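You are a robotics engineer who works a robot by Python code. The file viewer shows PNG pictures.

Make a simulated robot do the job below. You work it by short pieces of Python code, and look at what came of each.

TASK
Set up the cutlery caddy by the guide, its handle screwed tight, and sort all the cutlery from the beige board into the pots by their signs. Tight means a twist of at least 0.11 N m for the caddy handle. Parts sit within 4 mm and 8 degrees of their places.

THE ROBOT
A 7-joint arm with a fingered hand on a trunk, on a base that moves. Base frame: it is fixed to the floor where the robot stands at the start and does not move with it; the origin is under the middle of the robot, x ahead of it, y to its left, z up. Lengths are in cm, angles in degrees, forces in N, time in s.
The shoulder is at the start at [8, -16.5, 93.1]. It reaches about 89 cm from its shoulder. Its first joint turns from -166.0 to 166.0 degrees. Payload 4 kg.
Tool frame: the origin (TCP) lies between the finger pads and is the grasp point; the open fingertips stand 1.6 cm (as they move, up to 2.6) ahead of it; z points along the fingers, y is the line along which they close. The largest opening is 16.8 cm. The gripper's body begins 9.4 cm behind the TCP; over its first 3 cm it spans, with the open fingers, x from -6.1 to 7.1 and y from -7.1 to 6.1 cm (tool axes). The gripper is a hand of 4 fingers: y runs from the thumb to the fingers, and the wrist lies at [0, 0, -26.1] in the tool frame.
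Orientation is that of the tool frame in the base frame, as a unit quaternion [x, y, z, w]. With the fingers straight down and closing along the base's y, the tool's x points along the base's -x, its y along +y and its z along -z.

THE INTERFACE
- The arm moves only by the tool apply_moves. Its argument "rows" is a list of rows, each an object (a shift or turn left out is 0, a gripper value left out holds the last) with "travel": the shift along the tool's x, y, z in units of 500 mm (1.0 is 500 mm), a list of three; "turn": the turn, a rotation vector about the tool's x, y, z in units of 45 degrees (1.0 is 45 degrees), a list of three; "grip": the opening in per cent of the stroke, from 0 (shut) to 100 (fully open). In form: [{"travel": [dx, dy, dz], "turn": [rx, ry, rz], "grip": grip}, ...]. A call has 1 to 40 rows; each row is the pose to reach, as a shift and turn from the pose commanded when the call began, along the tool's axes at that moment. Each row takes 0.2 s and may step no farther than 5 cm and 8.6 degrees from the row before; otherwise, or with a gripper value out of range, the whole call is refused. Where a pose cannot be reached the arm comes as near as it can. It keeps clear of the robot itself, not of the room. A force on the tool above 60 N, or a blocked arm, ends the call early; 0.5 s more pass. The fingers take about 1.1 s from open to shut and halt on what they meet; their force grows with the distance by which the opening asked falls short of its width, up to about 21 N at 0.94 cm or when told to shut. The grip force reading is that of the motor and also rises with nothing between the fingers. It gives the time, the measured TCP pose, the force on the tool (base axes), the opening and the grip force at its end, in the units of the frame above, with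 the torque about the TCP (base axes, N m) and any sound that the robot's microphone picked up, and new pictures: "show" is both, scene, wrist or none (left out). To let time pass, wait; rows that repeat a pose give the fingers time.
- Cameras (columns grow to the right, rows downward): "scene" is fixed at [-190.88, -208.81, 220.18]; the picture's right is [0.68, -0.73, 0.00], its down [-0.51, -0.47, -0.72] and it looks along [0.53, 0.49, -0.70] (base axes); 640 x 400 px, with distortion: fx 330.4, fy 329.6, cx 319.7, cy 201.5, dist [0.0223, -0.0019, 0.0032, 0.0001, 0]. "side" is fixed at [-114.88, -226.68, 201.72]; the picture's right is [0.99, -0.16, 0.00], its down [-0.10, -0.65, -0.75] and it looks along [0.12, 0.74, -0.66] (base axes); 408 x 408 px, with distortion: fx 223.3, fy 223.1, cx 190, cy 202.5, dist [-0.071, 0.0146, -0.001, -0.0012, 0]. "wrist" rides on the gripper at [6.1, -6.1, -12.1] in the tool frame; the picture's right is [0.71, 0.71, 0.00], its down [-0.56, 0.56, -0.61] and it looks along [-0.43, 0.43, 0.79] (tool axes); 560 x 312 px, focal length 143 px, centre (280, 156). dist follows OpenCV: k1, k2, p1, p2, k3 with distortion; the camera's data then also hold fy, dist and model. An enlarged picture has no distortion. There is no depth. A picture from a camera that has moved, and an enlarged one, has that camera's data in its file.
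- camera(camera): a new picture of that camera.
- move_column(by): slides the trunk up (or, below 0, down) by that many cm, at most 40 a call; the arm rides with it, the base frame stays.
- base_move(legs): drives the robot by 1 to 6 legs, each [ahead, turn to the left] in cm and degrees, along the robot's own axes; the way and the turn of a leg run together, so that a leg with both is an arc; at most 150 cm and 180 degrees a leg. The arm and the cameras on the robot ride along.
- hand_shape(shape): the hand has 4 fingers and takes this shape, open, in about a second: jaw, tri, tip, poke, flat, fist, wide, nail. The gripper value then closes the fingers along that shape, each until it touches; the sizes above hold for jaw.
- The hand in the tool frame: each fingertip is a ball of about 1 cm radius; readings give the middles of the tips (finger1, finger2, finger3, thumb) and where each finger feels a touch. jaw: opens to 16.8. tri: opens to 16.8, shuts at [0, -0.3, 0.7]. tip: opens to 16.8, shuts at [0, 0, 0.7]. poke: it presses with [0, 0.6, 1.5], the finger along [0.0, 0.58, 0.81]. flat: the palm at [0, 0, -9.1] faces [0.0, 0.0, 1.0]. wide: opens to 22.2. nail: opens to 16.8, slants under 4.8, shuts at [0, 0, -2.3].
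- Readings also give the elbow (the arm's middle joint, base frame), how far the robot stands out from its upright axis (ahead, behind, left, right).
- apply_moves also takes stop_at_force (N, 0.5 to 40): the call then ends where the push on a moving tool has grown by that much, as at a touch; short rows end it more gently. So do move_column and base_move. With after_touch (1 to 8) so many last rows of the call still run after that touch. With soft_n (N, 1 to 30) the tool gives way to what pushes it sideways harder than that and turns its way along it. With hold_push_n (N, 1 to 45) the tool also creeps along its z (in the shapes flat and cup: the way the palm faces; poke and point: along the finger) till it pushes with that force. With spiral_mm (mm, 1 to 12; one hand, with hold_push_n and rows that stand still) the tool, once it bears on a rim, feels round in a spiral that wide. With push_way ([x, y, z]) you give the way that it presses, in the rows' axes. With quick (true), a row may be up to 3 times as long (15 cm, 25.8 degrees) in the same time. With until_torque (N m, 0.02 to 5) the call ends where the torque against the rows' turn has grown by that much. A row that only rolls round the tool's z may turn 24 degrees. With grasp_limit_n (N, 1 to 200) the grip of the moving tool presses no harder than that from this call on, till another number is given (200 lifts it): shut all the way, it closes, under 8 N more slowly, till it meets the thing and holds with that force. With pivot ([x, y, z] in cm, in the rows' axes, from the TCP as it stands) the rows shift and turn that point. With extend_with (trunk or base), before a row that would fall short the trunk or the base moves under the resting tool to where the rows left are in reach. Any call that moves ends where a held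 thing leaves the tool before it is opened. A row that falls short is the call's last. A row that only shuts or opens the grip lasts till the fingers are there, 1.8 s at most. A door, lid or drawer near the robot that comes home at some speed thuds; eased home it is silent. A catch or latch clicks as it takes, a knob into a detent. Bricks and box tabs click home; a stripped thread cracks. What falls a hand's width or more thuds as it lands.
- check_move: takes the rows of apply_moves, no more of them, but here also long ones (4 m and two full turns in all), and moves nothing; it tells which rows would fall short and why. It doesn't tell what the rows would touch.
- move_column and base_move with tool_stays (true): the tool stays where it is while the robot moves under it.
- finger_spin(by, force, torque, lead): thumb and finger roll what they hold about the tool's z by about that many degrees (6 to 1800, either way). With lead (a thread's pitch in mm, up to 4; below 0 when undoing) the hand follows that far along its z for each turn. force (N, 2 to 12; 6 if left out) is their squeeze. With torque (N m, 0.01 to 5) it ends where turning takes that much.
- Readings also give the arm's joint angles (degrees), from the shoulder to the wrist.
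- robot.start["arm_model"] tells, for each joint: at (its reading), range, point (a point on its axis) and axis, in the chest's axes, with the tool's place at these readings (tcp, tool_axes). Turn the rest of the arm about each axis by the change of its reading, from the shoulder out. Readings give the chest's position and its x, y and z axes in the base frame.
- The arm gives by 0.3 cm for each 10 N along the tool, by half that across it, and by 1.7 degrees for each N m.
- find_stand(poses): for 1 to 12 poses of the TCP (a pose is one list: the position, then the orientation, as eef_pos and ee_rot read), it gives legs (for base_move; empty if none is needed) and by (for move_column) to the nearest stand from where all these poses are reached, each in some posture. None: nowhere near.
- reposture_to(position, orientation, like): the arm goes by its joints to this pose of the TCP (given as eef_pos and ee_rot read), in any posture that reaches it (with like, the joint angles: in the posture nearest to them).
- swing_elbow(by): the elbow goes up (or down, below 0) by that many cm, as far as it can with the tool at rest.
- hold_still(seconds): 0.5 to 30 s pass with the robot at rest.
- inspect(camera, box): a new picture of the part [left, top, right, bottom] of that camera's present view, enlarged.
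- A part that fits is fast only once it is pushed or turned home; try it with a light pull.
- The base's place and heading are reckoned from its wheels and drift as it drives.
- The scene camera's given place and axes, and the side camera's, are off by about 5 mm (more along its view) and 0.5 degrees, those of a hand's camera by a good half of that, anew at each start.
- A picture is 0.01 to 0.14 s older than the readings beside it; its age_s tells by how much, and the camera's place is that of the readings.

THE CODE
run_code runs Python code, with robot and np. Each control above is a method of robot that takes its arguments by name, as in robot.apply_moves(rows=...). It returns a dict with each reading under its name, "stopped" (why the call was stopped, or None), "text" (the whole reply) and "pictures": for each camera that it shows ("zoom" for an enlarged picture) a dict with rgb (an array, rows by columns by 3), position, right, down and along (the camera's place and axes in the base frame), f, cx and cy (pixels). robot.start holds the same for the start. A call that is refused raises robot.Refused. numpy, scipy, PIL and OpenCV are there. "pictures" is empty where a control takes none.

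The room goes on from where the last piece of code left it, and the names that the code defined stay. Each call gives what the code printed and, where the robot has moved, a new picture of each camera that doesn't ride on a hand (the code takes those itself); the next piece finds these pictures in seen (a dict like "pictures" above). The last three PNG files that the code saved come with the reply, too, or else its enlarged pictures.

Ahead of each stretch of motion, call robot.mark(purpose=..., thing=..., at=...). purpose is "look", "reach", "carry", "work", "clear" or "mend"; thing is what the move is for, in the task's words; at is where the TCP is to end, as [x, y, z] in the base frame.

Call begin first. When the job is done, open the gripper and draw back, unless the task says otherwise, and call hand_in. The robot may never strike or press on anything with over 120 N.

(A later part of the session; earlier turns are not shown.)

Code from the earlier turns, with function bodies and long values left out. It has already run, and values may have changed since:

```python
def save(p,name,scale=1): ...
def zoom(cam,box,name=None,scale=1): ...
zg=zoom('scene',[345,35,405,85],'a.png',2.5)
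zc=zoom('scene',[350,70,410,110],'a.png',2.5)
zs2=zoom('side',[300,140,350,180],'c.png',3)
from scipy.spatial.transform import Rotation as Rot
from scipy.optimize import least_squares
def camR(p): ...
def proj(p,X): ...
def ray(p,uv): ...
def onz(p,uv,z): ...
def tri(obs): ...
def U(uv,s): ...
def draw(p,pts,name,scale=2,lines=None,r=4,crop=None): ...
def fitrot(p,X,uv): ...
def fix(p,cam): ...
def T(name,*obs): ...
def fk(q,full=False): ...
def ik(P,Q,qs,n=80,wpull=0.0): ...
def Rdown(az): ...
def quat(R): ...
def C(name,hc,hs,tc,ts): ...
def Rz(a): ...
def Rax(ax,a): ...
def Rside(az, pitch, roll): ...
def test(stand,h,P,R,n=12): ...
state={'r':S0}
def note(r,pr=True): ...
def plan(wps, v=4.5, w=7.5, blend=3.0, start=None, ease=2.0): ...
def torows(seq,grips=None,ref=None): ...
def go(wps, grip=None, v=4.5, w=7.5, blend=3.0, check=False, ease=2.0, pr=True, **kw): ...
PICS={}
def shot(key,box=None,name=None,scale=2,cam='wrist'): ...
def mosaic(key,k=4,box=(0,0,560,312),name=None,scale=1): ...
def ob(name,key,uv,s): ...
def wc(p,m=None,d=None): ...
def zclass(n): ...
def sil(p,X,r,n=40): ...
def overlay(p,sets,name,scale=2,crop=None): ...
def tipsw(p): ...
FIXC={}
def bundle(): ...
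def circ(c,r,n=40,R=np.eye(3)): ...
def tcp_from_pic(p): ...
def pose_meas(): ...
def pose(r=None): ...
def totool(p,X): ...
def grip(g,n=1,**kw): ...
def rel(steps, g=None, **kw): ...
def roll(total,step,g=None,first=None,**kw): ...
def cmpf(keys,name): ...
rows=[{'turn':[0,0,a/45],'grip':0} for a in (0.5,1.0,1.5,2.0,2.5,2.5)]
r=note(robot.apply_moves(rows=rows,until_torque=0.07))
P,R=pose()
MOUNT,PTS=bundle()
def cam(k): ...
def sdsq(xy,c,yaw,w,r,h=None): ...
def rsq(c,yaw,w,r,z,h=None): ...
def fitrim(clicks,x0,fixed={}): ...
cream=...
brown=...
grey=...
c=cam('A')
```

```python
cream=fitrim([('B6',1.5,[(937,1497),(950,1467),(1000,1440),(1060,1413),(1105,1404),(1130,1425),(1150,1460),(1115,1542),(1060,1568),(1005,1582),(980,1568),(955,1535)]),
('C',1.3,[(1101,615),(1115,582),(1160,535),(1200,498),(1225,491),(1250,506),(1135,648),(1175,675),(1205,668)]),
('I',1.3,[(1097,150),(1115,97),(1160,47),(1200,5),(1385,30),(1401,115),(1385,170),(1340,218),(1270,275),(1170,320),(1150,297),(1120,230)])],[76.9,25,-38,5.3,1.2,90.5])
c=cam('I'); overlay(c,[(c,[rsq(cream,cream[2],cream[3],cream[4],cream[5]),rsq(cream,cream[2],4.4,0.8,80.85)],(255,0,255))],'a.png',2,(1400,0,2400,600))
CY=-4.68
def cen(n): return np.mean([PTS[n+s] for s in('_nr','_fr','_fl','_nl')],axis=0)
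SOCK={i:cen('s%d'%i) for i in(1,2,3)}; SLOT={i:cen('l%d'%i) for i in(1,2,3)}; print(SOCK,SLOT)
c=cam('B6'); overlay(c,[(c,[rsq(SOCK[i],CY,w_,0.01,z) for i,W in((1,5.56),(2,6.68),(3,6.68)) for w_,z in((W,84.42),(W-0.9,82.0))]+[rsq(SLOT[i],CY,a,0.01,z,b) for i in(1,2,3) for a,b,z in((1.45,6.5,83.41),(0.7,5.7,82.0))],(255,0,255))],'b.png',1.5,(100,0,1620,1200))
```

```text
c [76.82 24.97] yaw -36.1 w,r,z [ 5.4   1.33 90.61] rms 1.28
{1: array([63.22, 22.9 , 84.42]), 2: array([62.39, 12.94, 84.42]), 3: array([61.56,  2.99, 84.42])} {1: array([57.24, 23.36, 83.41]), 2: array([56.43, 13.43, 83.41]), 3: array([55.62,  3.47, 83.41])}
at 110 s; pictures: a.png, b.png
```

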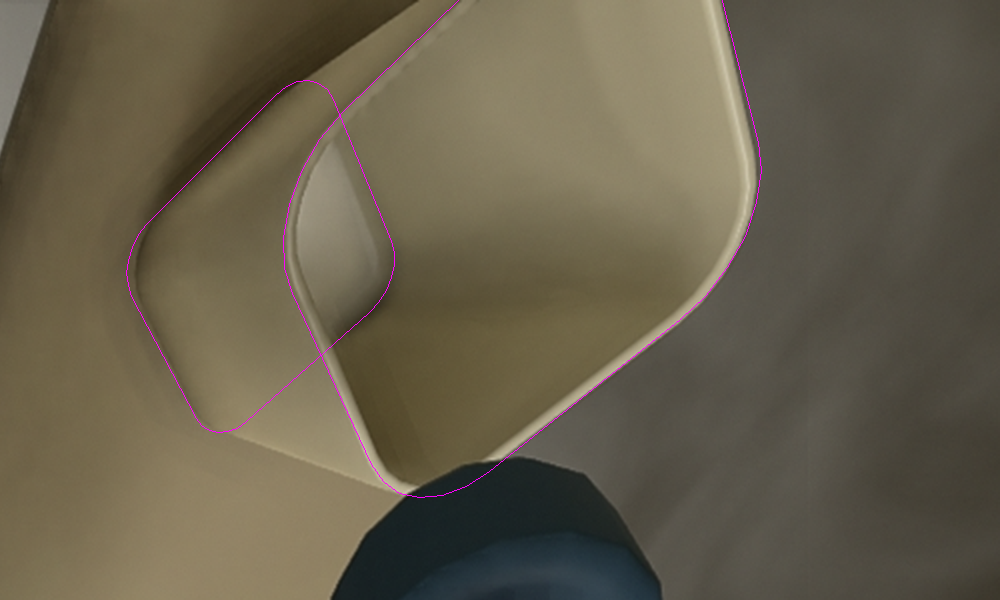

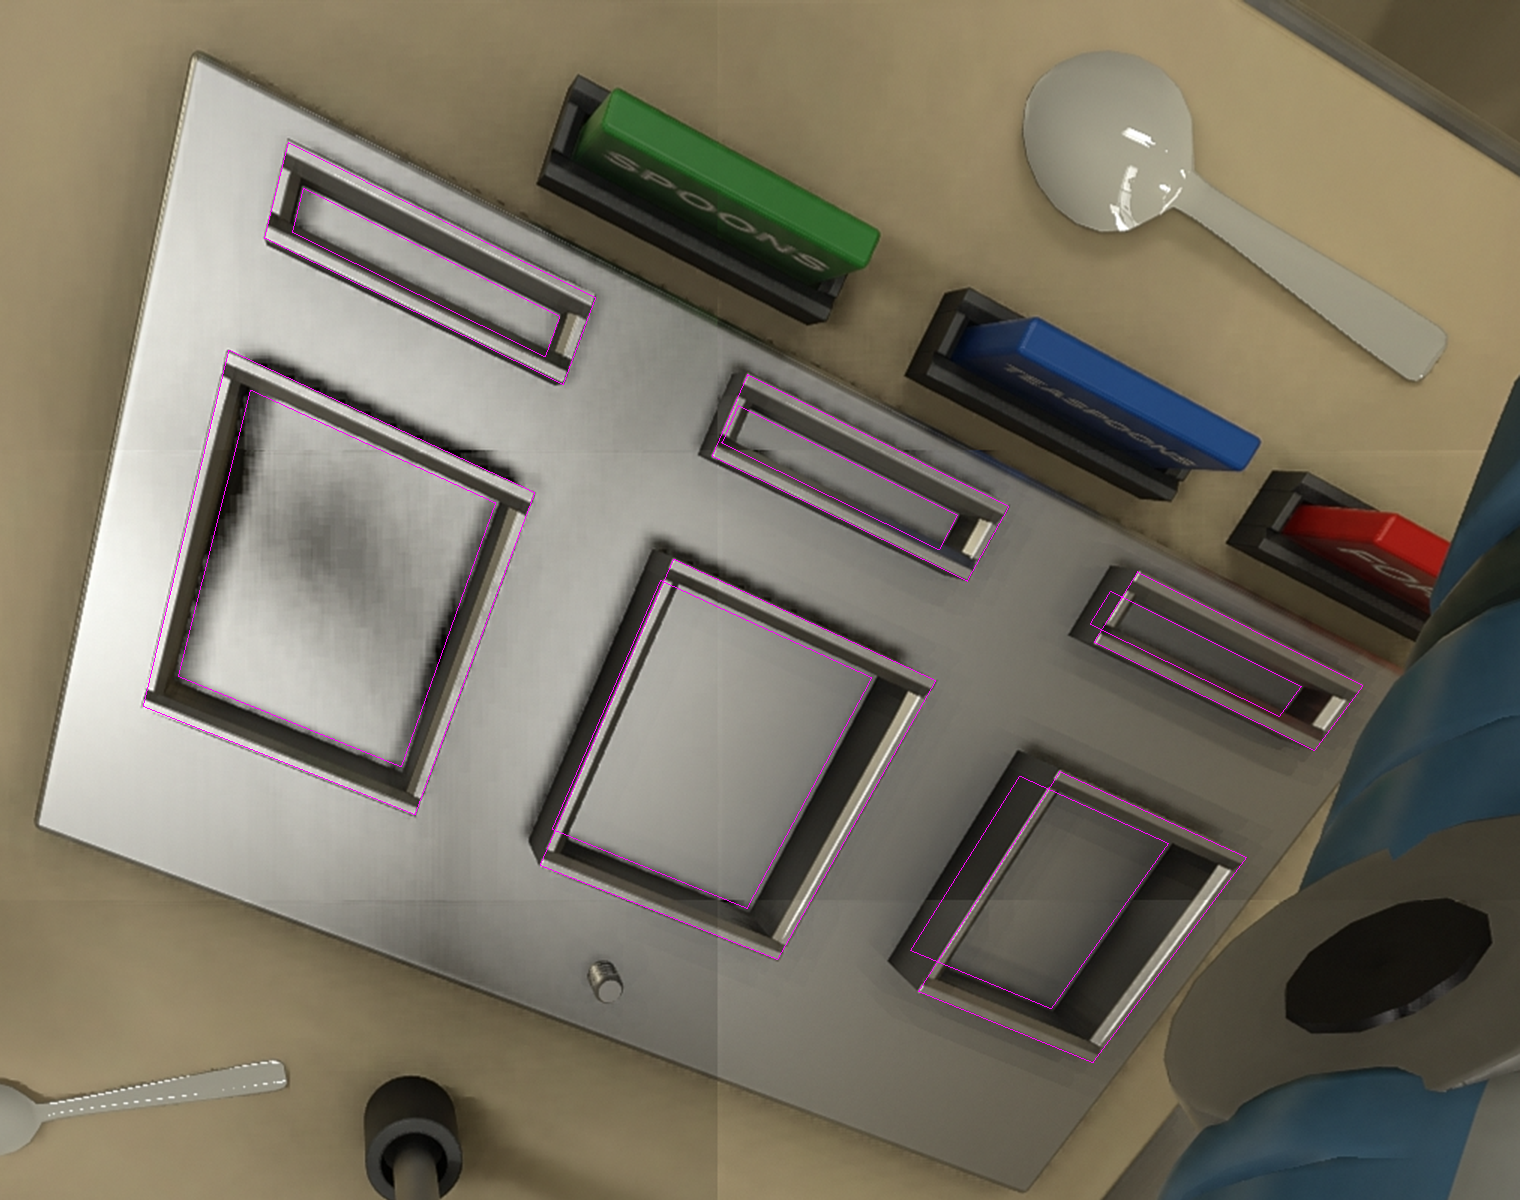

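```python
robot.mark(purpose='clear',thing='caddy handle',at=[68.3,12.6,100.3])
r=note(robot.hand_shape(shape='jaw')); print(r['fingertips'])
Rg=Rdown(cream[2]-90)
wps=[([69.3,14.1,104.1],Rg),([73.2,19.7,103.9],Rg),([cream[0],cream[1],95.5],Rg),([cream[0],cream[1],89.3],Rg)]
seq=go(wps,check=True,blend=1.5)
```

```text
t 110.5 P [ 68.37  12.51 100.16] z [-0. -0. -1.] y [ 0.83 -0.56 -0.  ] F [0.5, 0.7, -0.1] T [0.0, -0.01, -0.01] w 16.71 gf 0.0 stop None
   q [-83.0, 70.4, 32.8, 53.7, 0.5, 93.8, 41.7] {}
[[9.36, -0.08, 0.69], [-0.07, 8.92, 0.88], [-9.44, 0.02, 0.66], [0.01, -8.7, 0.89]]
9 rows; every row is in reach
fingertips at the last pose, as now bent (base frame): [[82.3, 32.7, 88.7], [83.9, 19.8, 88.4], [71.1, 17.5, 88.8], [69.7, 30.3, 88.5]]
at 111 s; pictures: scene, side
```

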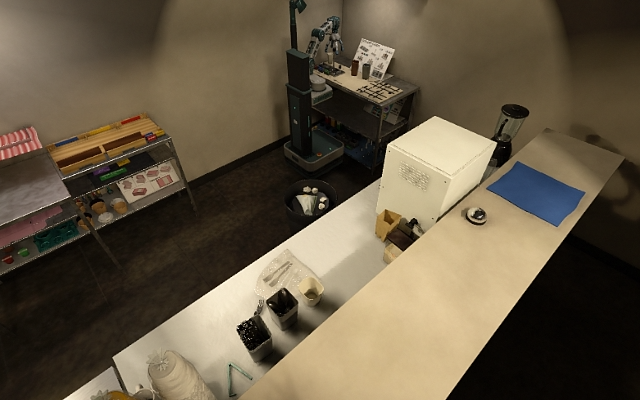

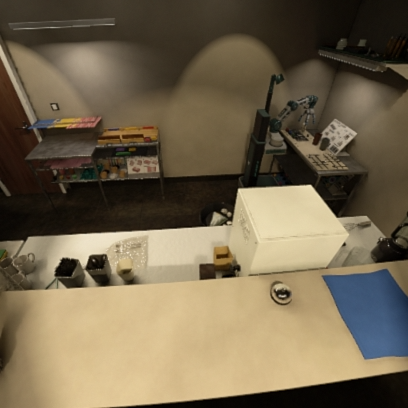

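```python
robot.mark(purpose='reach',thing='cream pot',at=[cream[0],cream[1],89.3])
r=go(wps,grip=lambda u: np.interp(u,[1,2.3],[100,48]),v=3.0,blend=1.5)
print(pose()[0],r['fingertips'])
m=mosaic('J',3,(150,0,430,230),name='a.png',scale=1.5)
```

```text
t 113.3 P [ 73.63  19.54 102.31] z [-0.06 -0.13 -0.99] y [ 0.81 -0.58  0.03] F [-0.5, 0.4, 0.2] T [0.09, -0.09, 0.01] w 10.72 gf 0.0 stop stopped in row 9: the force on the tool passed its limit at 78 N (the readings are from after the stop); the commanded pose is now the measured one
   q [-41.0, 9.5, 51.3, 18.2, -10.9, 117.5, 73.0] {"joints allow a turn about the tool's z of": [100.0, -250.0], 'stops so far': '1, the hardest at 78 N', 'stopped in row 9': 'the force on the tool passed its limit at 78 N (the readings are from after the stop); the commanded pose is now the measured one'}
[ 73.59  19.59 102.29] [[6.35, 0.01, 0.67], [0.0, 6.43, 0.65], [-5.61, -0.08, 0.71], [0.01, -6.24, 0.72]]
at 113 s; hardest force stop 78 N; pictures: scene, side, a.png
```

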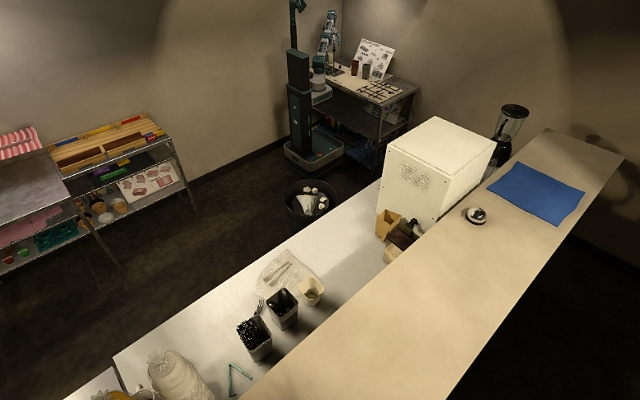

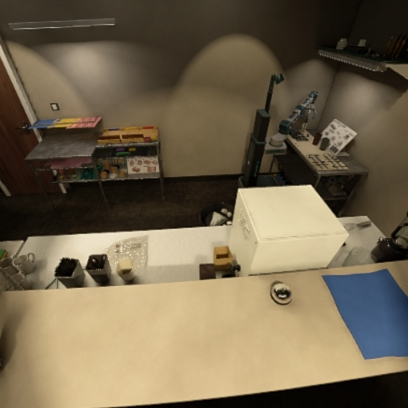

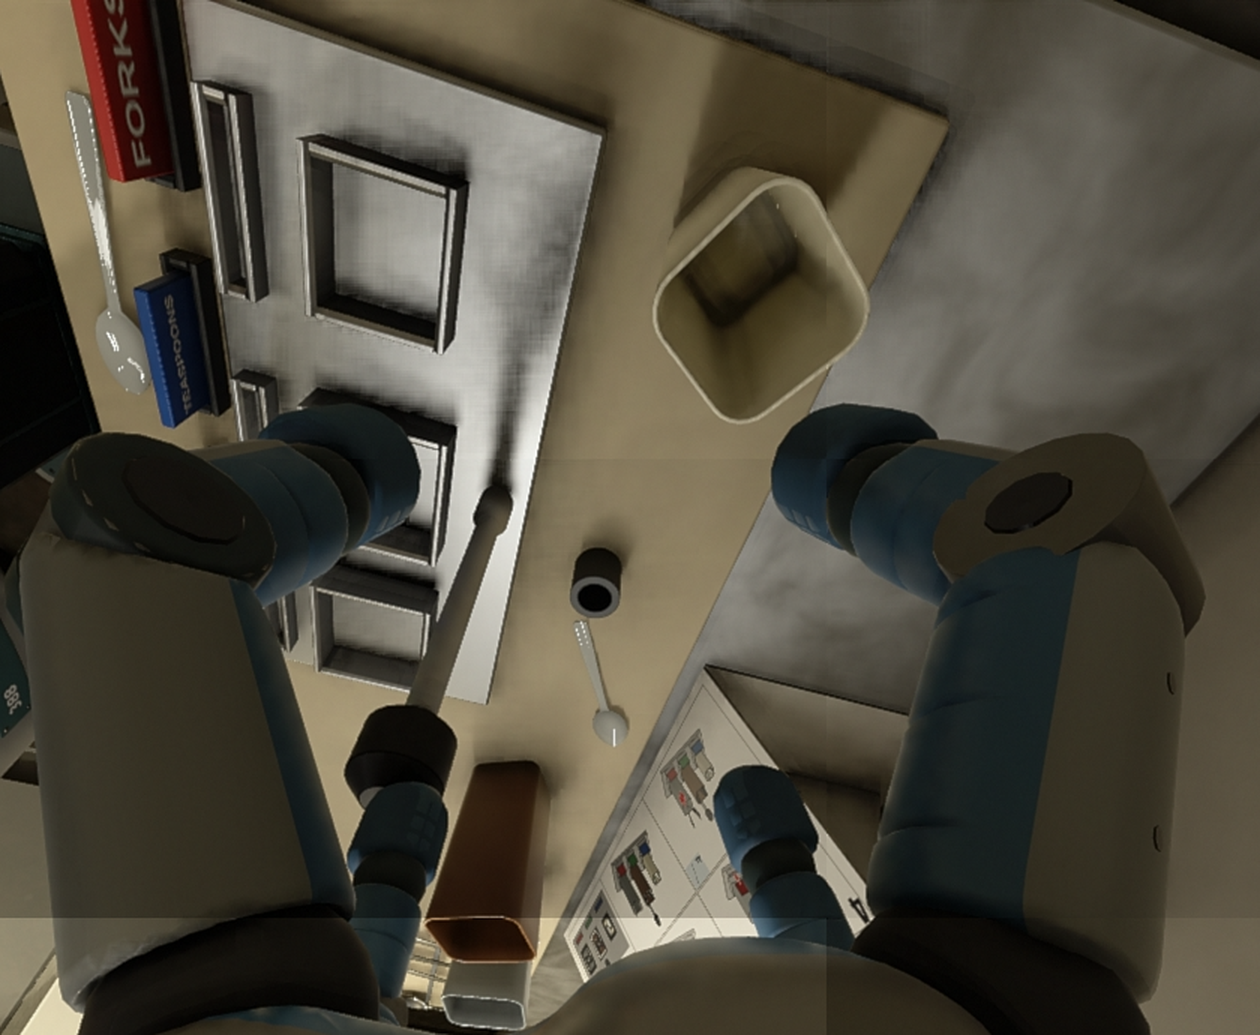

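```python
print(r['text'])
m=mosaic('J6',6,(190,20,350,200))
c=wc(m); s=PTS['stud']
L=[rsq(SOCK[i],CY,W,0.01,84.42) for i,W in((1,5.56),(2,6.68),(3,6.68))]+[circ(PTS['holder'],1.35),circ([s[0],s[1],82.0],0.9),circ([s[0],s[1],100.75],1.58),circ([s[0],s[1],98.7],1.58),rsq(cream,cream[2],cream[3],cream[4],cream[5])]
overlay(c,[(c,L,(255,0,255))],'a.png',1.4)
z=shot('sd10',[295,108,330,143],cam='side'); c=cam('sd10'); overlay(c,[(c,L[:-1],(255,0,255))],'b.png',3)
z=shot('sd11',[298,124,312,140],cam='side'); cmpf(['sd9','sd11'],'c.png')
```

```text
time_s: 113.3
eef_pos: [73.63, 19.54, 102.31]
ee_rot: [0.887, 0.456, -0.055, 0.044]
force: [-0.5, 0.4, 0.2]
ft_torque: [0.09, -0.09, 0.01]
width: 10.72
grip_force: 0.0
shape: jaw
fingertips: [[6.35, 0.01, 0.67], [0.0, 6.43, 0.65], [-5.61, -0.08, 0.71], [0.01, -6.24, 0.72]]
joint angles: [-41.0, 9.5, 51.3, 18.2, -10.9, 117.5, 73.0]
elbow: [53.31, 10.14, 114.5]
joints allow a turn about the tool's z of: [100.0, -250.0]
trunk travel left (down, up): [-49.6, 9.4]
robot x, y, heading: [14.0, -9.91, -4.1]
stands out: [66.2, 25.5, 46.6, 26.7]
chest position: [13.81, -9.97, 100.96]
chest axes: [[0.9975, -0.0701, 0.0015], [0.0701, 0.9975, 0.0012], [-0.0015, -0.0011, 1.0]]
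stops so far: 1, the hardest at 78 N
stopped in row 9: the force on the tool passed its limit at 78 N (the readings are from after the stop); the commanded pose is now the measured one
sd9 [0. 0.]
sd11 [0.12 0.12]
at 113 s; pictures: a.png, b.png, c.png
```

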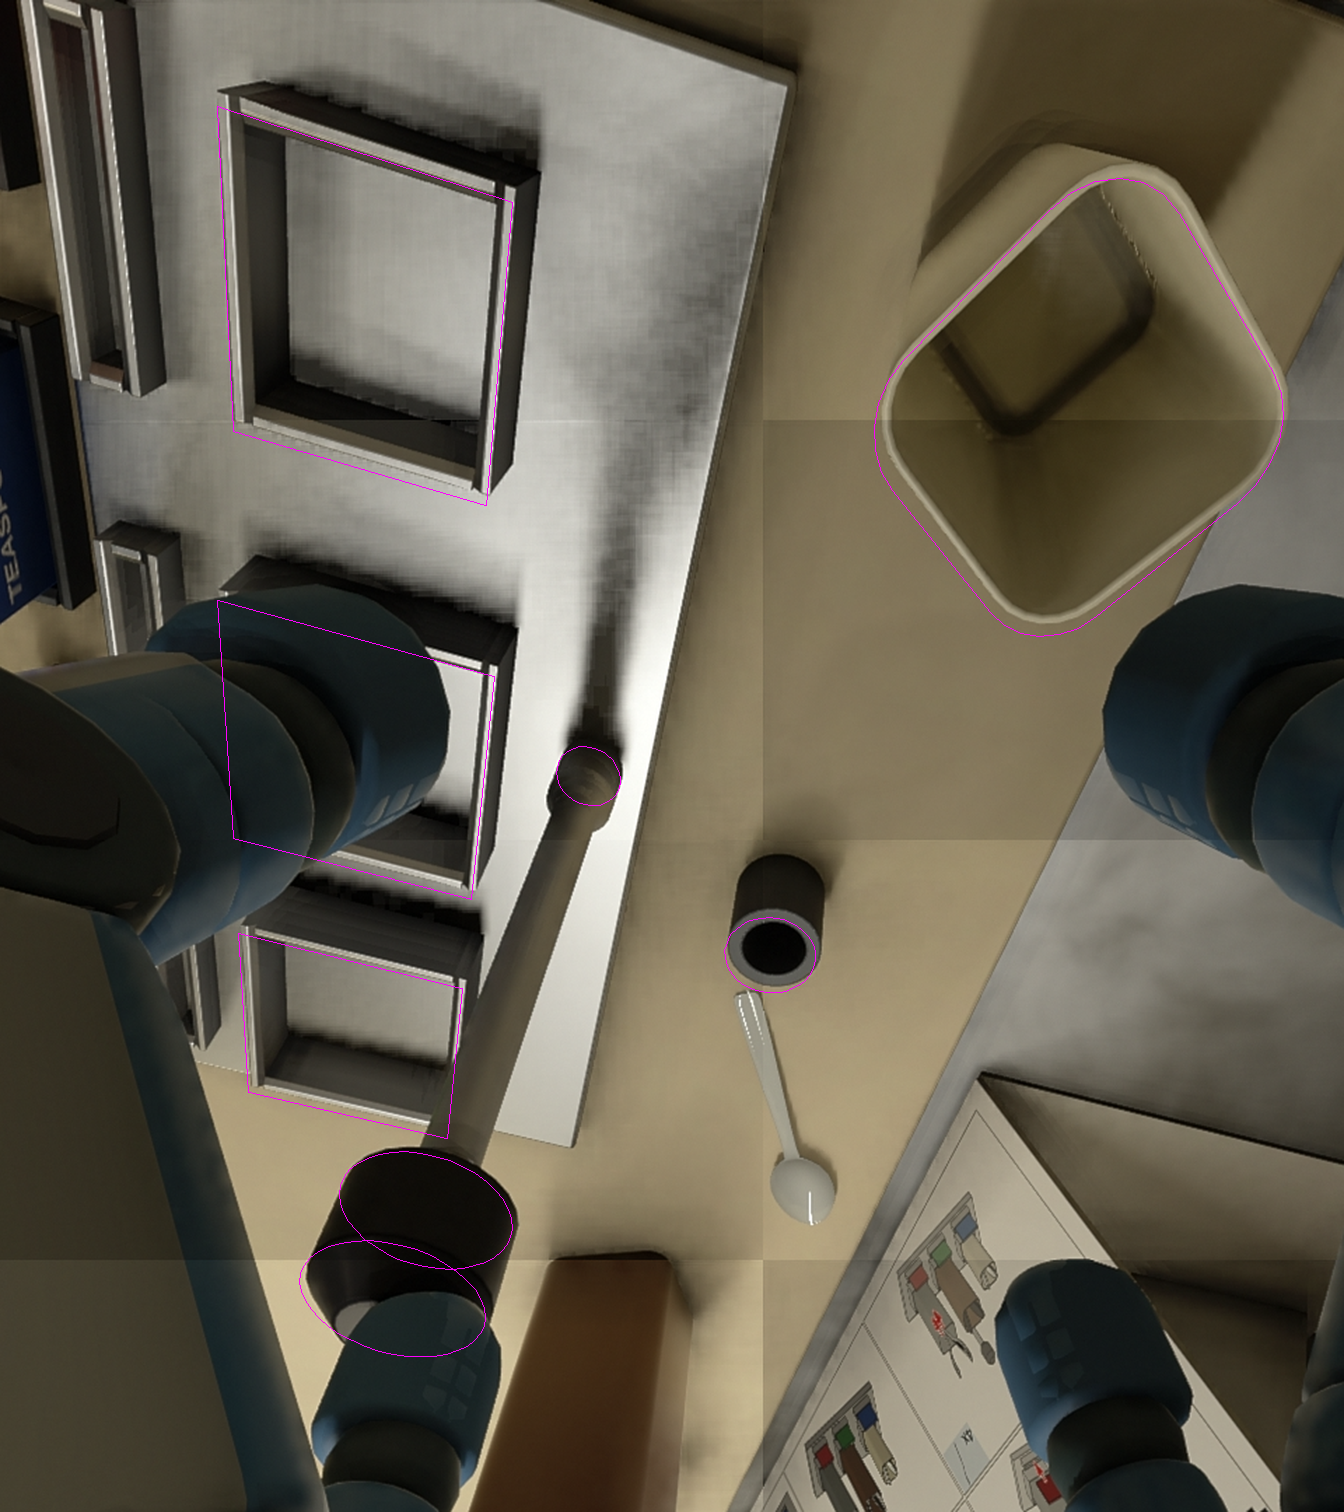

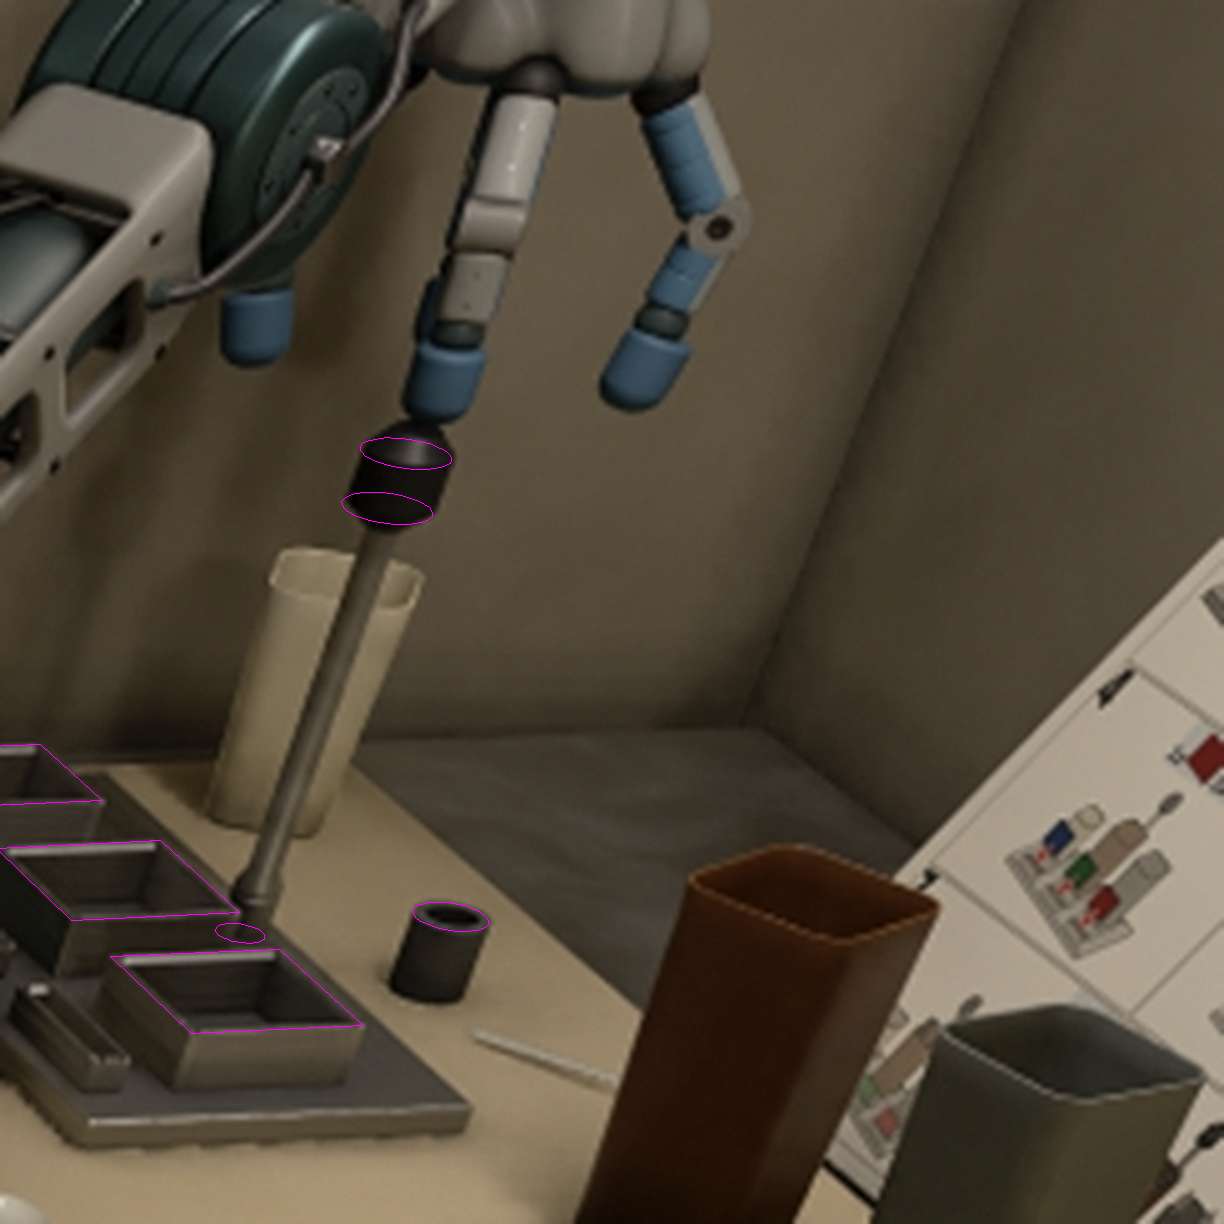

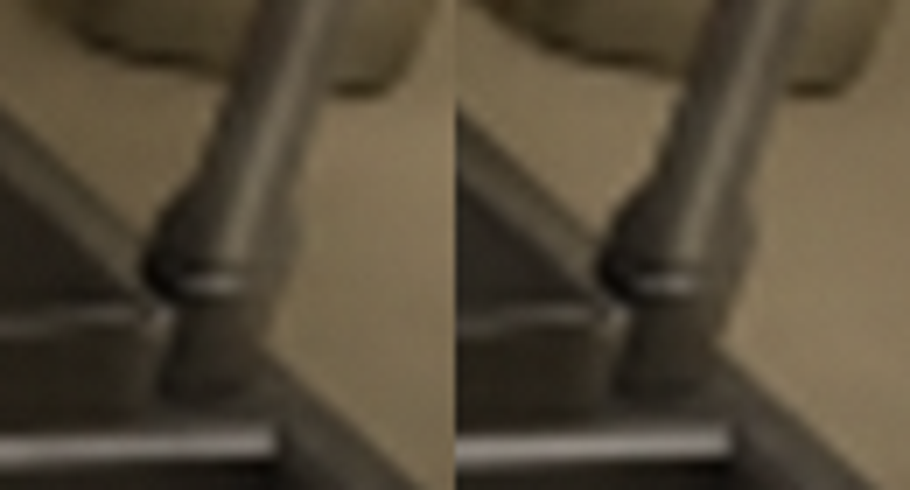

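```python
def onplane(c,uv,P,n):
    o,d=ray(c,uv); return o+d*((P-o)@n)/(d@n)
def intool(k,uv,s,axis,off=0):
    P,R=PICS[k]['tcp']; X=onplane(cam(k),U(uv,s),P+off*R[:,axis],R[:,axis]); return (X-P)@R
for n,uv in dict(root=(735,45),knuckle=(840,162),tip=(950,292)).items(): print(n,intool('sc4',uv,2,1,-1.2 if n=='knuckle' else 0))
P,R=PICS['sd10']['tcp']; sgn=np.sign((np.array(cam('sd10')['position'])-P)@R[:,0])
for n,uv in dict(root=(665,92),knuckle=(718,228),tip=(637,378)).items(): print(n,intool('sd10',uv,3,0,1.2*sgn if n=='knuckle' else 0))
for k,s,uv in(('A',1.4,(1430,488)),('J',1.5,(1028,502))):
    a,Ra=tcp_from_pic(PICS[k]); X=onplane(wc(PICS[k]),U(uv,s),a-1.25*Ra[:,1],Ra[:,1]); print(k,'f1 knuckle',(X-a)@Ra,PICS[k]['tips'][0])
for k,s,uv in(('A',1.4,(297,512)),('C',1.3,(318,597)),('J',1.5,(185,495)),('I',1.3,(465,665))):
    a,Ra=tcp_from_pic(PICS[k]); X=onplane(wc(PICS[k]),U(uv,s),a+1.25*Ra[:,0],Ra[:,0]); print(k,'thumb knuckle',(X-a)@Ra,PICS[k]['tips'][3])
```

```text
root [-5.08  0.   -8.39]
knuckle [-8.54 -1.2  -5.37]
tip [-12.32   0.    -1.09]
root [ 0.   4.7 -9.1]
knuckle [-1.2   7.81 -4.88]
tip [-0.    6.81  0.78]
A f1 knuckle [ 8.17 -1.25 -5.52] [12.33 -0.01 -1.17]
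J f1 knuckle [ 7.66 -1.25 -5.09] [6.35 0.01 0.67]
A thumb knuckle [ 1.25 -7.57 -5.  ] [ 0.   -9.32  0.67]
C thumb knuckle [ 1.25 -7.23 -4.83] [-0.06 -5.    0.67]
J thumb knuckle [ 1.25 -7.67 -5.  ] [ 0.01 -6.24  0.72]
I thumb knuckle [ 1.25 -5.76 -4.19] [ 0.05 -2.27  0.68]
at 113 s; pictures: none, as the robot has not moved
```

```python
ZB=80.85
def finger_pts(rt,zt=0.7):
    kr=np.interp(rt,[1,2.27,5,6.3,9.3,12.3],[4.9,5.8,7.25,7.7,8.0,8.5]); kz=np.interp(rt,[1,2.27,5,6.3,9.3,12.3],[-3.9,-4.2,-4.85,-5.0,-5.2,-5.45])
    root=np.array([3.8,-10.2]);kn=np.array([kr,kz]);tp=np.array([rt,zt]); out=[]
    for t in np.linspace(0,1,5)[:-1]: out.append([*(root+t*(kn-root)),1.3])
    out.append([*kn,1.6])
    for t in np.linspace(0,1,6)[1:]: out.append([*(kn+t*(tp-kn)),1.2 if t<1 else 1.05])
    return np.array(out)
def hand_spheres(width,shape='jaw',idle=None):
    rt=width/2+0.9; S=[];N=[]
    for nm,d in(('f1',(1,0)),('f2',(0,1)),('f3',(-1,0)),('th',(0,-1))):
        for ri,zi in ([(rt,0.7)] if (shape=='jaw' or nm in('f2','th')) else (idle or [(12.3,-1.1),(9.7,0.5)])):
            for r_,z_,rad in finger_pts(ri,zi): S.append([d[0]*r_,d[1]*r_,z_,rad]);N.append(nm)
    for a in np.radians(np.arange(0,360,30)):
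        for r_,z_,rad in((4.3,-12.0,2.8),(3.0,-15,3.0)): S.append([r_*np.cos(a),r_*np.sin(a),z_,rad]);N.append('palm')
    S+= [[0,0,-11.6,2.5],[0,0,-19,4.2],[0,0,-23,5],[0,0,-26,6.5],[6.6,-6.6,-13,2.0]];N+=['palm','wrist','wrist','wrist','cam']
    return np.array(S),N
def sdbox(c,yaw,w,h,z0,z1,r=0.01):
    def f(X):
        a=sdsq(X[:,:2],np.array(c[:2]),yaw,w,r,h); b=np.abs(X[:,2]-(z0+z1)/2)-(z1-z0)/2
        return np.hypot(np.maximum(a,0),np.maximum(b,0))+np.minimum(np.maximum(a,b),0)
    return f
def sdpot(c,yaw,z0,H,wt,wb):
    def f(X):
        k=np.clip((X[:,2]-z0)/H,0,1); a=sdsq(X[:,:2],np.array(c[:2]),yaw,wt,1.3)+(1-k)*(wt-wb)/2; b=np.abs(X[:,2]-z0-H/2)-H/2
        return np.hypot(np.maximum(a,0),np.maximum(b,0))+np.minimum(np.maximum(a,b),0)
    return f
def sdcyl(c,r,z0,z1): return sdbox(c,0,2*r,2*r,z0,z1,r-1e-4)
def sdunion(*fs): return lambda X: np.min([f(X) for f in fs],axis=0)
gA,gB,gC=np.array([82.66,2.26,80.0]),np.array([79.2,-39.5,80.0]),np.array([97.7,1.1,106.0])
def sdguide(X):
    u=gB-gA;v=gC-gA;a=np.clip((X-gA)@u/(u@u),0,1);b=np.clip((X-gA)@v/(v@v),0,1); return np.linalg.norm(X-gA-np.outer(a,u)-np.outer(b,v),axis=1)
s=PTS['stud']
OB={'board':sdbox([62,-16],CY,37,100,70,ZB),'plate':sdbox((PTS['base_nr']+PTS['base_fl'])/2,CY,14.7,30.8,80,82),
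'sockets':sdunion(*[sdbox(SOCK[i],CY,W,W,82,84.45) for i,W in((1,5.56),(2,6.68),(3,6.68))]),'slots':sdunion(*[sdbox(SLOT[i],CY,1.45,6.5,82,83.42) for i in(1,2,3)]),
'handle':sdunion(sdcyl(s,0.6,82,98),sdcyl(s,1.6,97.8,101.65),sdcyl(s,0.9,82,84.5)),'holder':sdcyl(PTS['holder'],1.35,80,83.8),'guide':sdguide,'wall':lambda X:44.5-X[:,1],
'cream':sdpot(cream,cream[2],ZB,9.75,5.4,4.35),'brown':sdpot(brown,brown[2],ZB,13.45,6.6,5.4),'grey':sdpot(grey,grey[2],ZB,13.45,6.6,5.4),
'green':sdbox([52.9,8.3],CY,0.6,5.5,80,85.4),'blue':sdbox([53.7,17.2],CY,0.6,5.5,80,85.4),'red':sdbox([54.4,26.2],CY,0.6,5.5,80,85.4)}
def clear(seq,grips,shape='jaw',held=None,show=4.0,w0=None,idle=None,skip=()):
    # grips: per cent per row; fingers may lag by up to two rows
    w0=state['r']['width'] if w0 is None else w0; ws=[w0,w0]+[g*0.168 for g in grips]; best={}; prev=seq[0]
    for i,(P,R,u) in enumerate(seq):
        for t in(0.5,1.0):
            Pm=prev[0]+t*(P-prev[0]); Rm=prev[1]@Rot.from_rotvec(t*Rot.from_matrix(prev[1].T@R).as_rotvec()).as_matrix()
            for wd in {ws[i+1],ws[i+2]}:
                S,N=hand_spheres(wd,shape,idle)
                if held is not None: S=np.vstack([S,held]);N=N+['held']*len(held)
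                X=Pm+S[:,:3]@Rm.T
                for k,f in OB.items():
                    if k in skip: continue
                    d=f(X)-S[:,3];j=d.argmin()
                    if k not in best or d[j]<best[k][0]: best[k]=(round(float(d[j]),1),N[j],round(u,1))
        prev=(P,R)
    print('clear:',{k:v for k,v in sorted(best.items(),key=lambda kv:kv[1][0]) if v[0]<show}); return best
def dry(wps,grip,shape='jaw',held=None,start=None,w0=None,idle=None,skip=(),reach=True,**kw):
    seq=plan(wps,start=start,**kw); g=[grip(u) if callable(grip) else grip for _,_,u in seq]; clear(seq,g,shape,held,w0=w0,idle=idle,skip=skip)
    if reach and start is None:
        st_=max(1,int(np.ceil(len(seq)/40))); print(len(seq),'rows;',robot.check_move(rows=torows(seq[::-1][::st_][::-1]))['text'].split('\nfingertips')[0])
    return seq
print('old path'); dry(wps,lambda u: np.interp(u,[1,2.3],[100,48]),start=(np.array([68.3,12.5,100.2]),Rdown(-123.4)),w0=16.8,v=3.0,blend=1.5)
P,R=pose(); print('now'); clear([(P,R,0)],[64])
dry([([cream[0],cream[1],97],Rg),([cream[0],cream[1],89.3],Rg)],48,start=(P+[0,0,6],R),v=3,blend=2);
```

```text
old path
clear: {'handle': (0.1, 'f3', 2.0), 'cream': (1.2, 'th', 3.9)}
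now
clear: {'handle': (0.3, 'f3', 0)}
clear: {'cream': (1.2, 'th', 1.9)}
at 113 s; pictures: none, as the robot has not moved
```

```python
robot.mark(purpose='mend',thing='cream pot',at=[73.6,19.6,108.3])
r=note(robot.move_column(by=6)); print(r['robot x, y, heading'],r['chest position'])
robot.mark(purpose='reach',thing='cream pot',at=[cream[0],cream[1],93.5])
wps=[([cream[0],cream[1],102],Rg),([cream[0],cream[1],93.8],Rg)]
dry(wps,50,v=2.5,blend=2)
r=go(wps,50,v=2.5,blend=2)
print(pose()[0],r['fingertips'])
m=mosaic('K',4,(180,30,380,230),name='a.png',scale=1.5)
c=wc(m); L=[rsq(SOCK[i],CY,W,0.01,84.42) for i,W in((1,5.56),(2,6.68),(3,6.68))]+[circ(PTS['holder'],1.35),rsq(cream,cream[2],cream[3],cream[4],cream[5])]
overlay(c,[(c,L,(255,0,255))],'a.png',1.5)
```

```text
t 114.6 P [ 74.42  20.16 108.11] z [-0.04 -0.09 -1.  ] y [ 0.81 -0.59  0.02] F [0.2, -1.0, -1.2] T [0.02, 0.04, -0.01] w 10.94 gf 0.0 stop None
   q [-45.0, 15.3, 50.5, 19.4, -9.1, 114.7, 70.0] {'stops so far': '1, the hardest at 78 N'}
[14.01, -9.91, -4.2] [13.93, -9.81, 107.13]
clear: {'cream': (2.4, 'f1', 2.0)}
9 rows; every row is in reach
t 117.3 P [77.   25.14 93.87] z [ 0. -0. -1.] y [ 0.81 -0.59  0.  ] F [-0.6, 0.8, 0.3] T [0.02, -0.01, 0.01] w 8.42 gf 0.0 stop None
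   q [-66.6, 41.6, 62.6, 26.9, -13.1, 90.5, 70.1] {"joints allow a turn about the tool's z of": [150.0, -290.0], 'stops so far': '1, the hardest at 78 N'}
[76.9  25.1  93.87] [[5.11, 0.04, 0.61], [0.02, 5.11, 0.61], [-5.09, -0.01, 0.6], [0.02, -5.08, 0.68]]
at 117 s; pictures: scene, side, a.png
```

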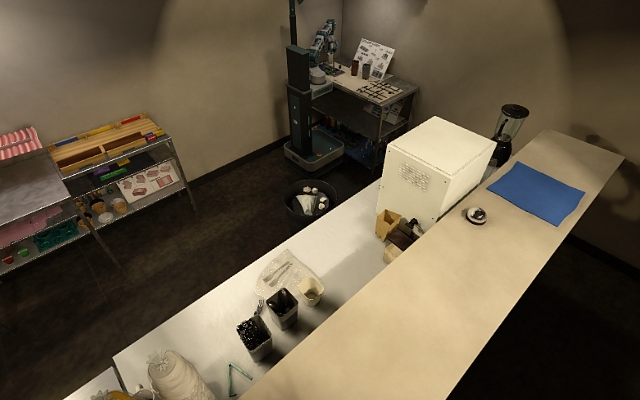

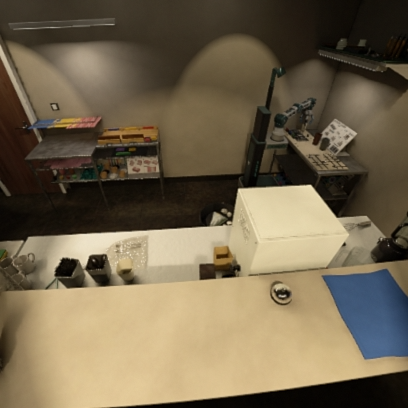

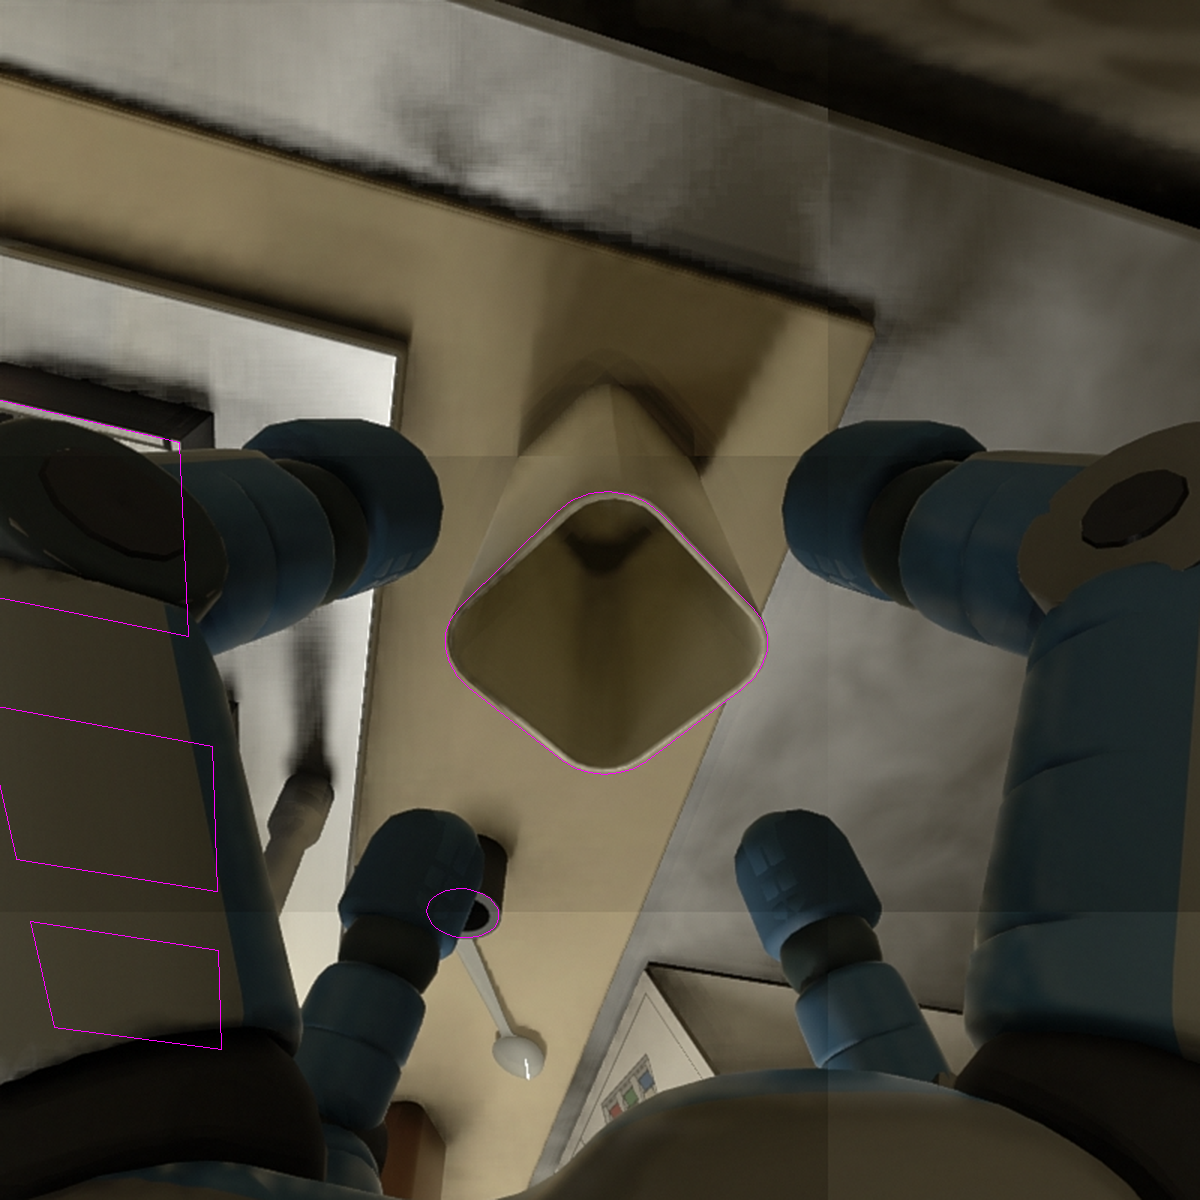

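```python
robot.mark(purpose='reach',thing='cream pot',at=[cream[0],cream[1],89.3])
r=go([([cream[0],cream[1],89.3],Rg)],44,v=2.5)
r=grip(0,grasp_limit_n=8); print(r['fingertips'],pose()[0])
m=shot('L',[235,100,325,215],'a.png',2.5)
```

```text
t 118.5 P [76.84 24.96 89.5 ] z [ 0. -0. -1.] y [ 0.81 -0.59  0.  ] F [0.3, 0.2, 0.5] T [0.02, 0.03, 0.02] w 7.23 gf 0.0 stop None
   q [-72.9, 49.4, 72.6, 16.9, -14.7, 90.4, 70.1] {"joints allow a turn about the tool's z of": [160.0, -300.0], 'stops so far': '1, the hardest at 78 N'}
t 120.3 P [76.83 24.95 89.49] z [ 0. -0. -1.] y [ 0.81 -0.59  0.  ] F [-0.4, -0.3, -0.1] T [-0.02, -0.01, 0.0] w 4.83 gf 8.4 stop None
   q [-72.9, 49.4, 72.7, 16.8, -14.7, 90.5, 70.1] {'mean force': [0.12, -0.05, 0.02], 'touch': [[2.52, -0.01, 0.59], [0.04, 2.52, 0.65], [-2.56, -0.07, 0.61], [-0.02, -2.54, 0.65]], "joints allow a turn about the tool's z of": [160.0, -300.0], 'stops so far': '1, the hardest at 78 N'}
[[3.11, -0.02, 0.72], [-0.06, 3.25, 0.71], [-3.3, 0.03, 0.67], [0.06, -3.31, 0.62]] [76.8  25.02 89.4 ]
at 120 s; pictures: scene, side, a.png
```

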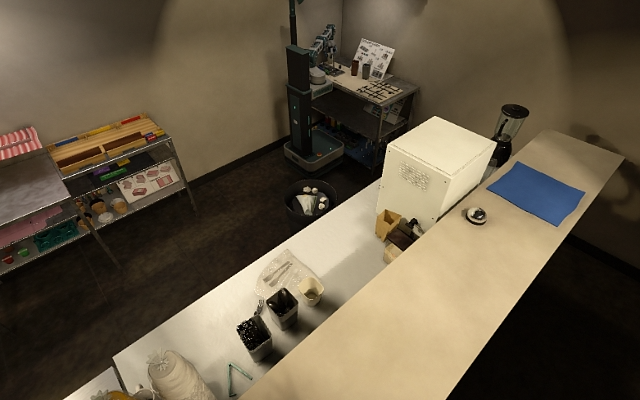

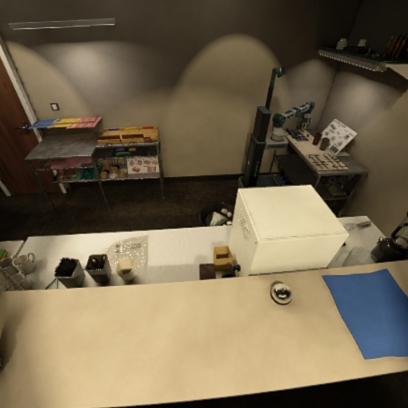

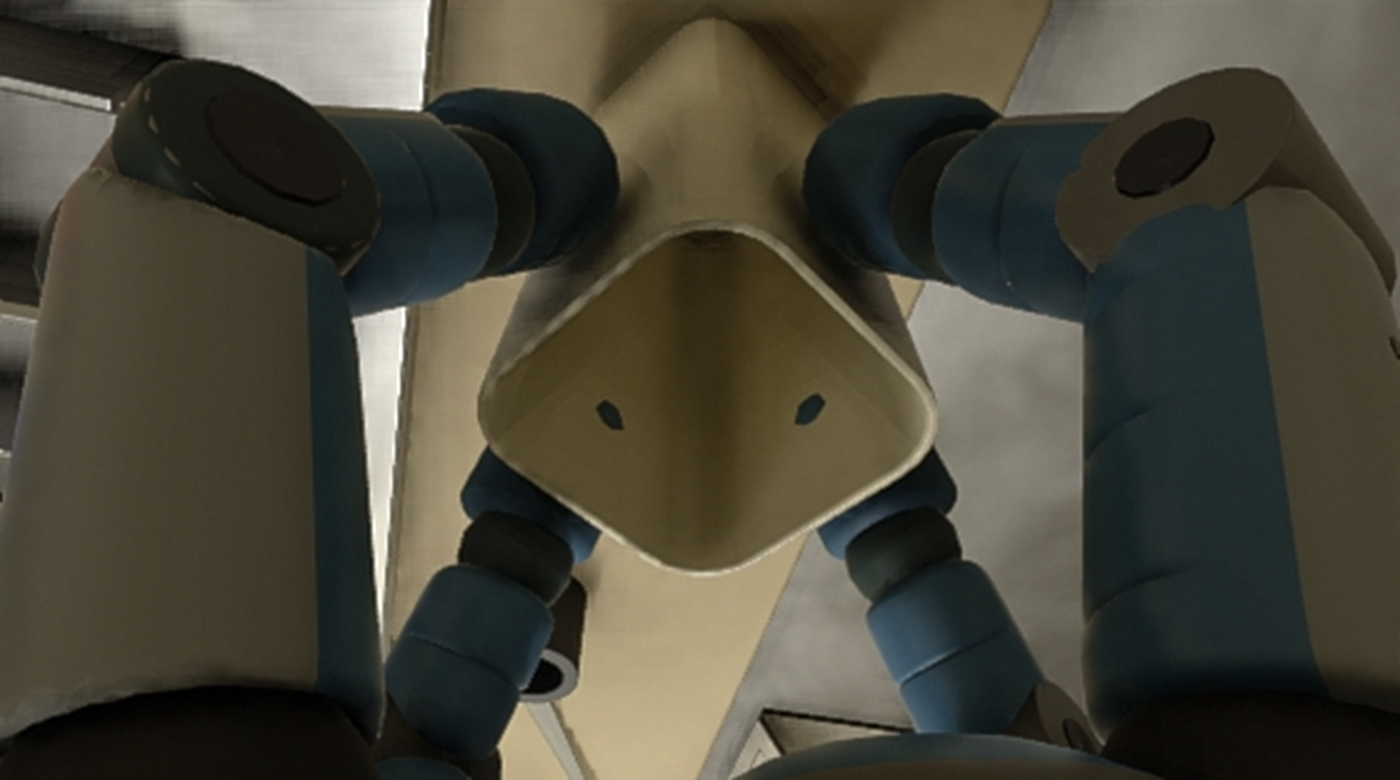

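```python
def potheld(wb,zb,zt,yaw=0):
    return np.array([[*(Rz(yaw)[:2,:2]@np.array([sx,sy])*(wb/2-0.8+(zb-z)*0.045)),z,0.8] for sx in(-1,0,1) for sy in(-1,0,1) for z in np.linspace(zb-0.8,zt,5)])
P,R=pose(); R1=Rdown(CY-90); S=SOCK[1]
wps=[(P+[-0.8,-0.2,5.3],Rg),([S[0],S[1],95.0],R1),([S[0],S[1],93.7],R1)]
dry(wps,29,held=potheld(4.35,8.55,0),v=2.5,blend=1.2,skip=('cream',))
robot.mark(purpose='carry',thing='cream pot',at=[S[0],S[1],90.6])
r=go(wps,v=2.5,blend=1.2)
m=mosaic('M',6,(235,75,328,200))
def potview(m,S,W,wb,wt,zb,H,name,yawt=0,scale=2):
    c=wc(m); a,Ra=tcp_from_pic(m); tl=lambda X:a+X@Ra.T
    overlay(c,[(c,[rsq(S,CY,W,0.01,84.42)],(0,255,0)),(c,[tl(rsq((0,0),yawt,wb,0.8,zb)),tl(rsq((0,0),yawt,wt,wt*0.235,zb-H))],(255,0,255))],name,scale); print('tcp',a,'target',S)
potview(m,S,5.56,4.35,5.4,8.55,9.75,'a.png')
z=shot('sd12',[284,120,312,144],'b.png',2.5,cam='side')
```

```text
clear: {'sockets': (0.7, 'held', 3.0), 'board': (0.8, 'held', 0.1), 'handle': (2.2, 'f3', 1.7), 'plate': (3.2, 'held', 3.0), 'slots': (3.8, 'held', 3.0)}
10 rows; every row is in reach
t 122.8 P [63.21 22.95 93.63] z [-0.  0. -1.] y [ 1.   -0.09 -0.  ] F [1.4, -0.2, 0.0] T [-0.01, -0.05, 0.03] w 4.83 gf 7.8 stop None
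   q [-115.0, 95.9, 61.6, 29.1, -34.4, 89.4, 54.6] {'touch': [[2.5, 0.03, 0.61], [-0.1, 2.53, 0.59], [-2.56, -0.02, 0.6], [0.06, -2.6, 0.61]], "joints allow a turn about the tool's z of": [220.0, -270.0], 'stops so far': '1, the hardest at 78 N'}
tcp [63.2  22.89 93.7 ] target [63.22 22.9  84.42]
at 123 s; pictures: scene, side, a.png, b.png
```

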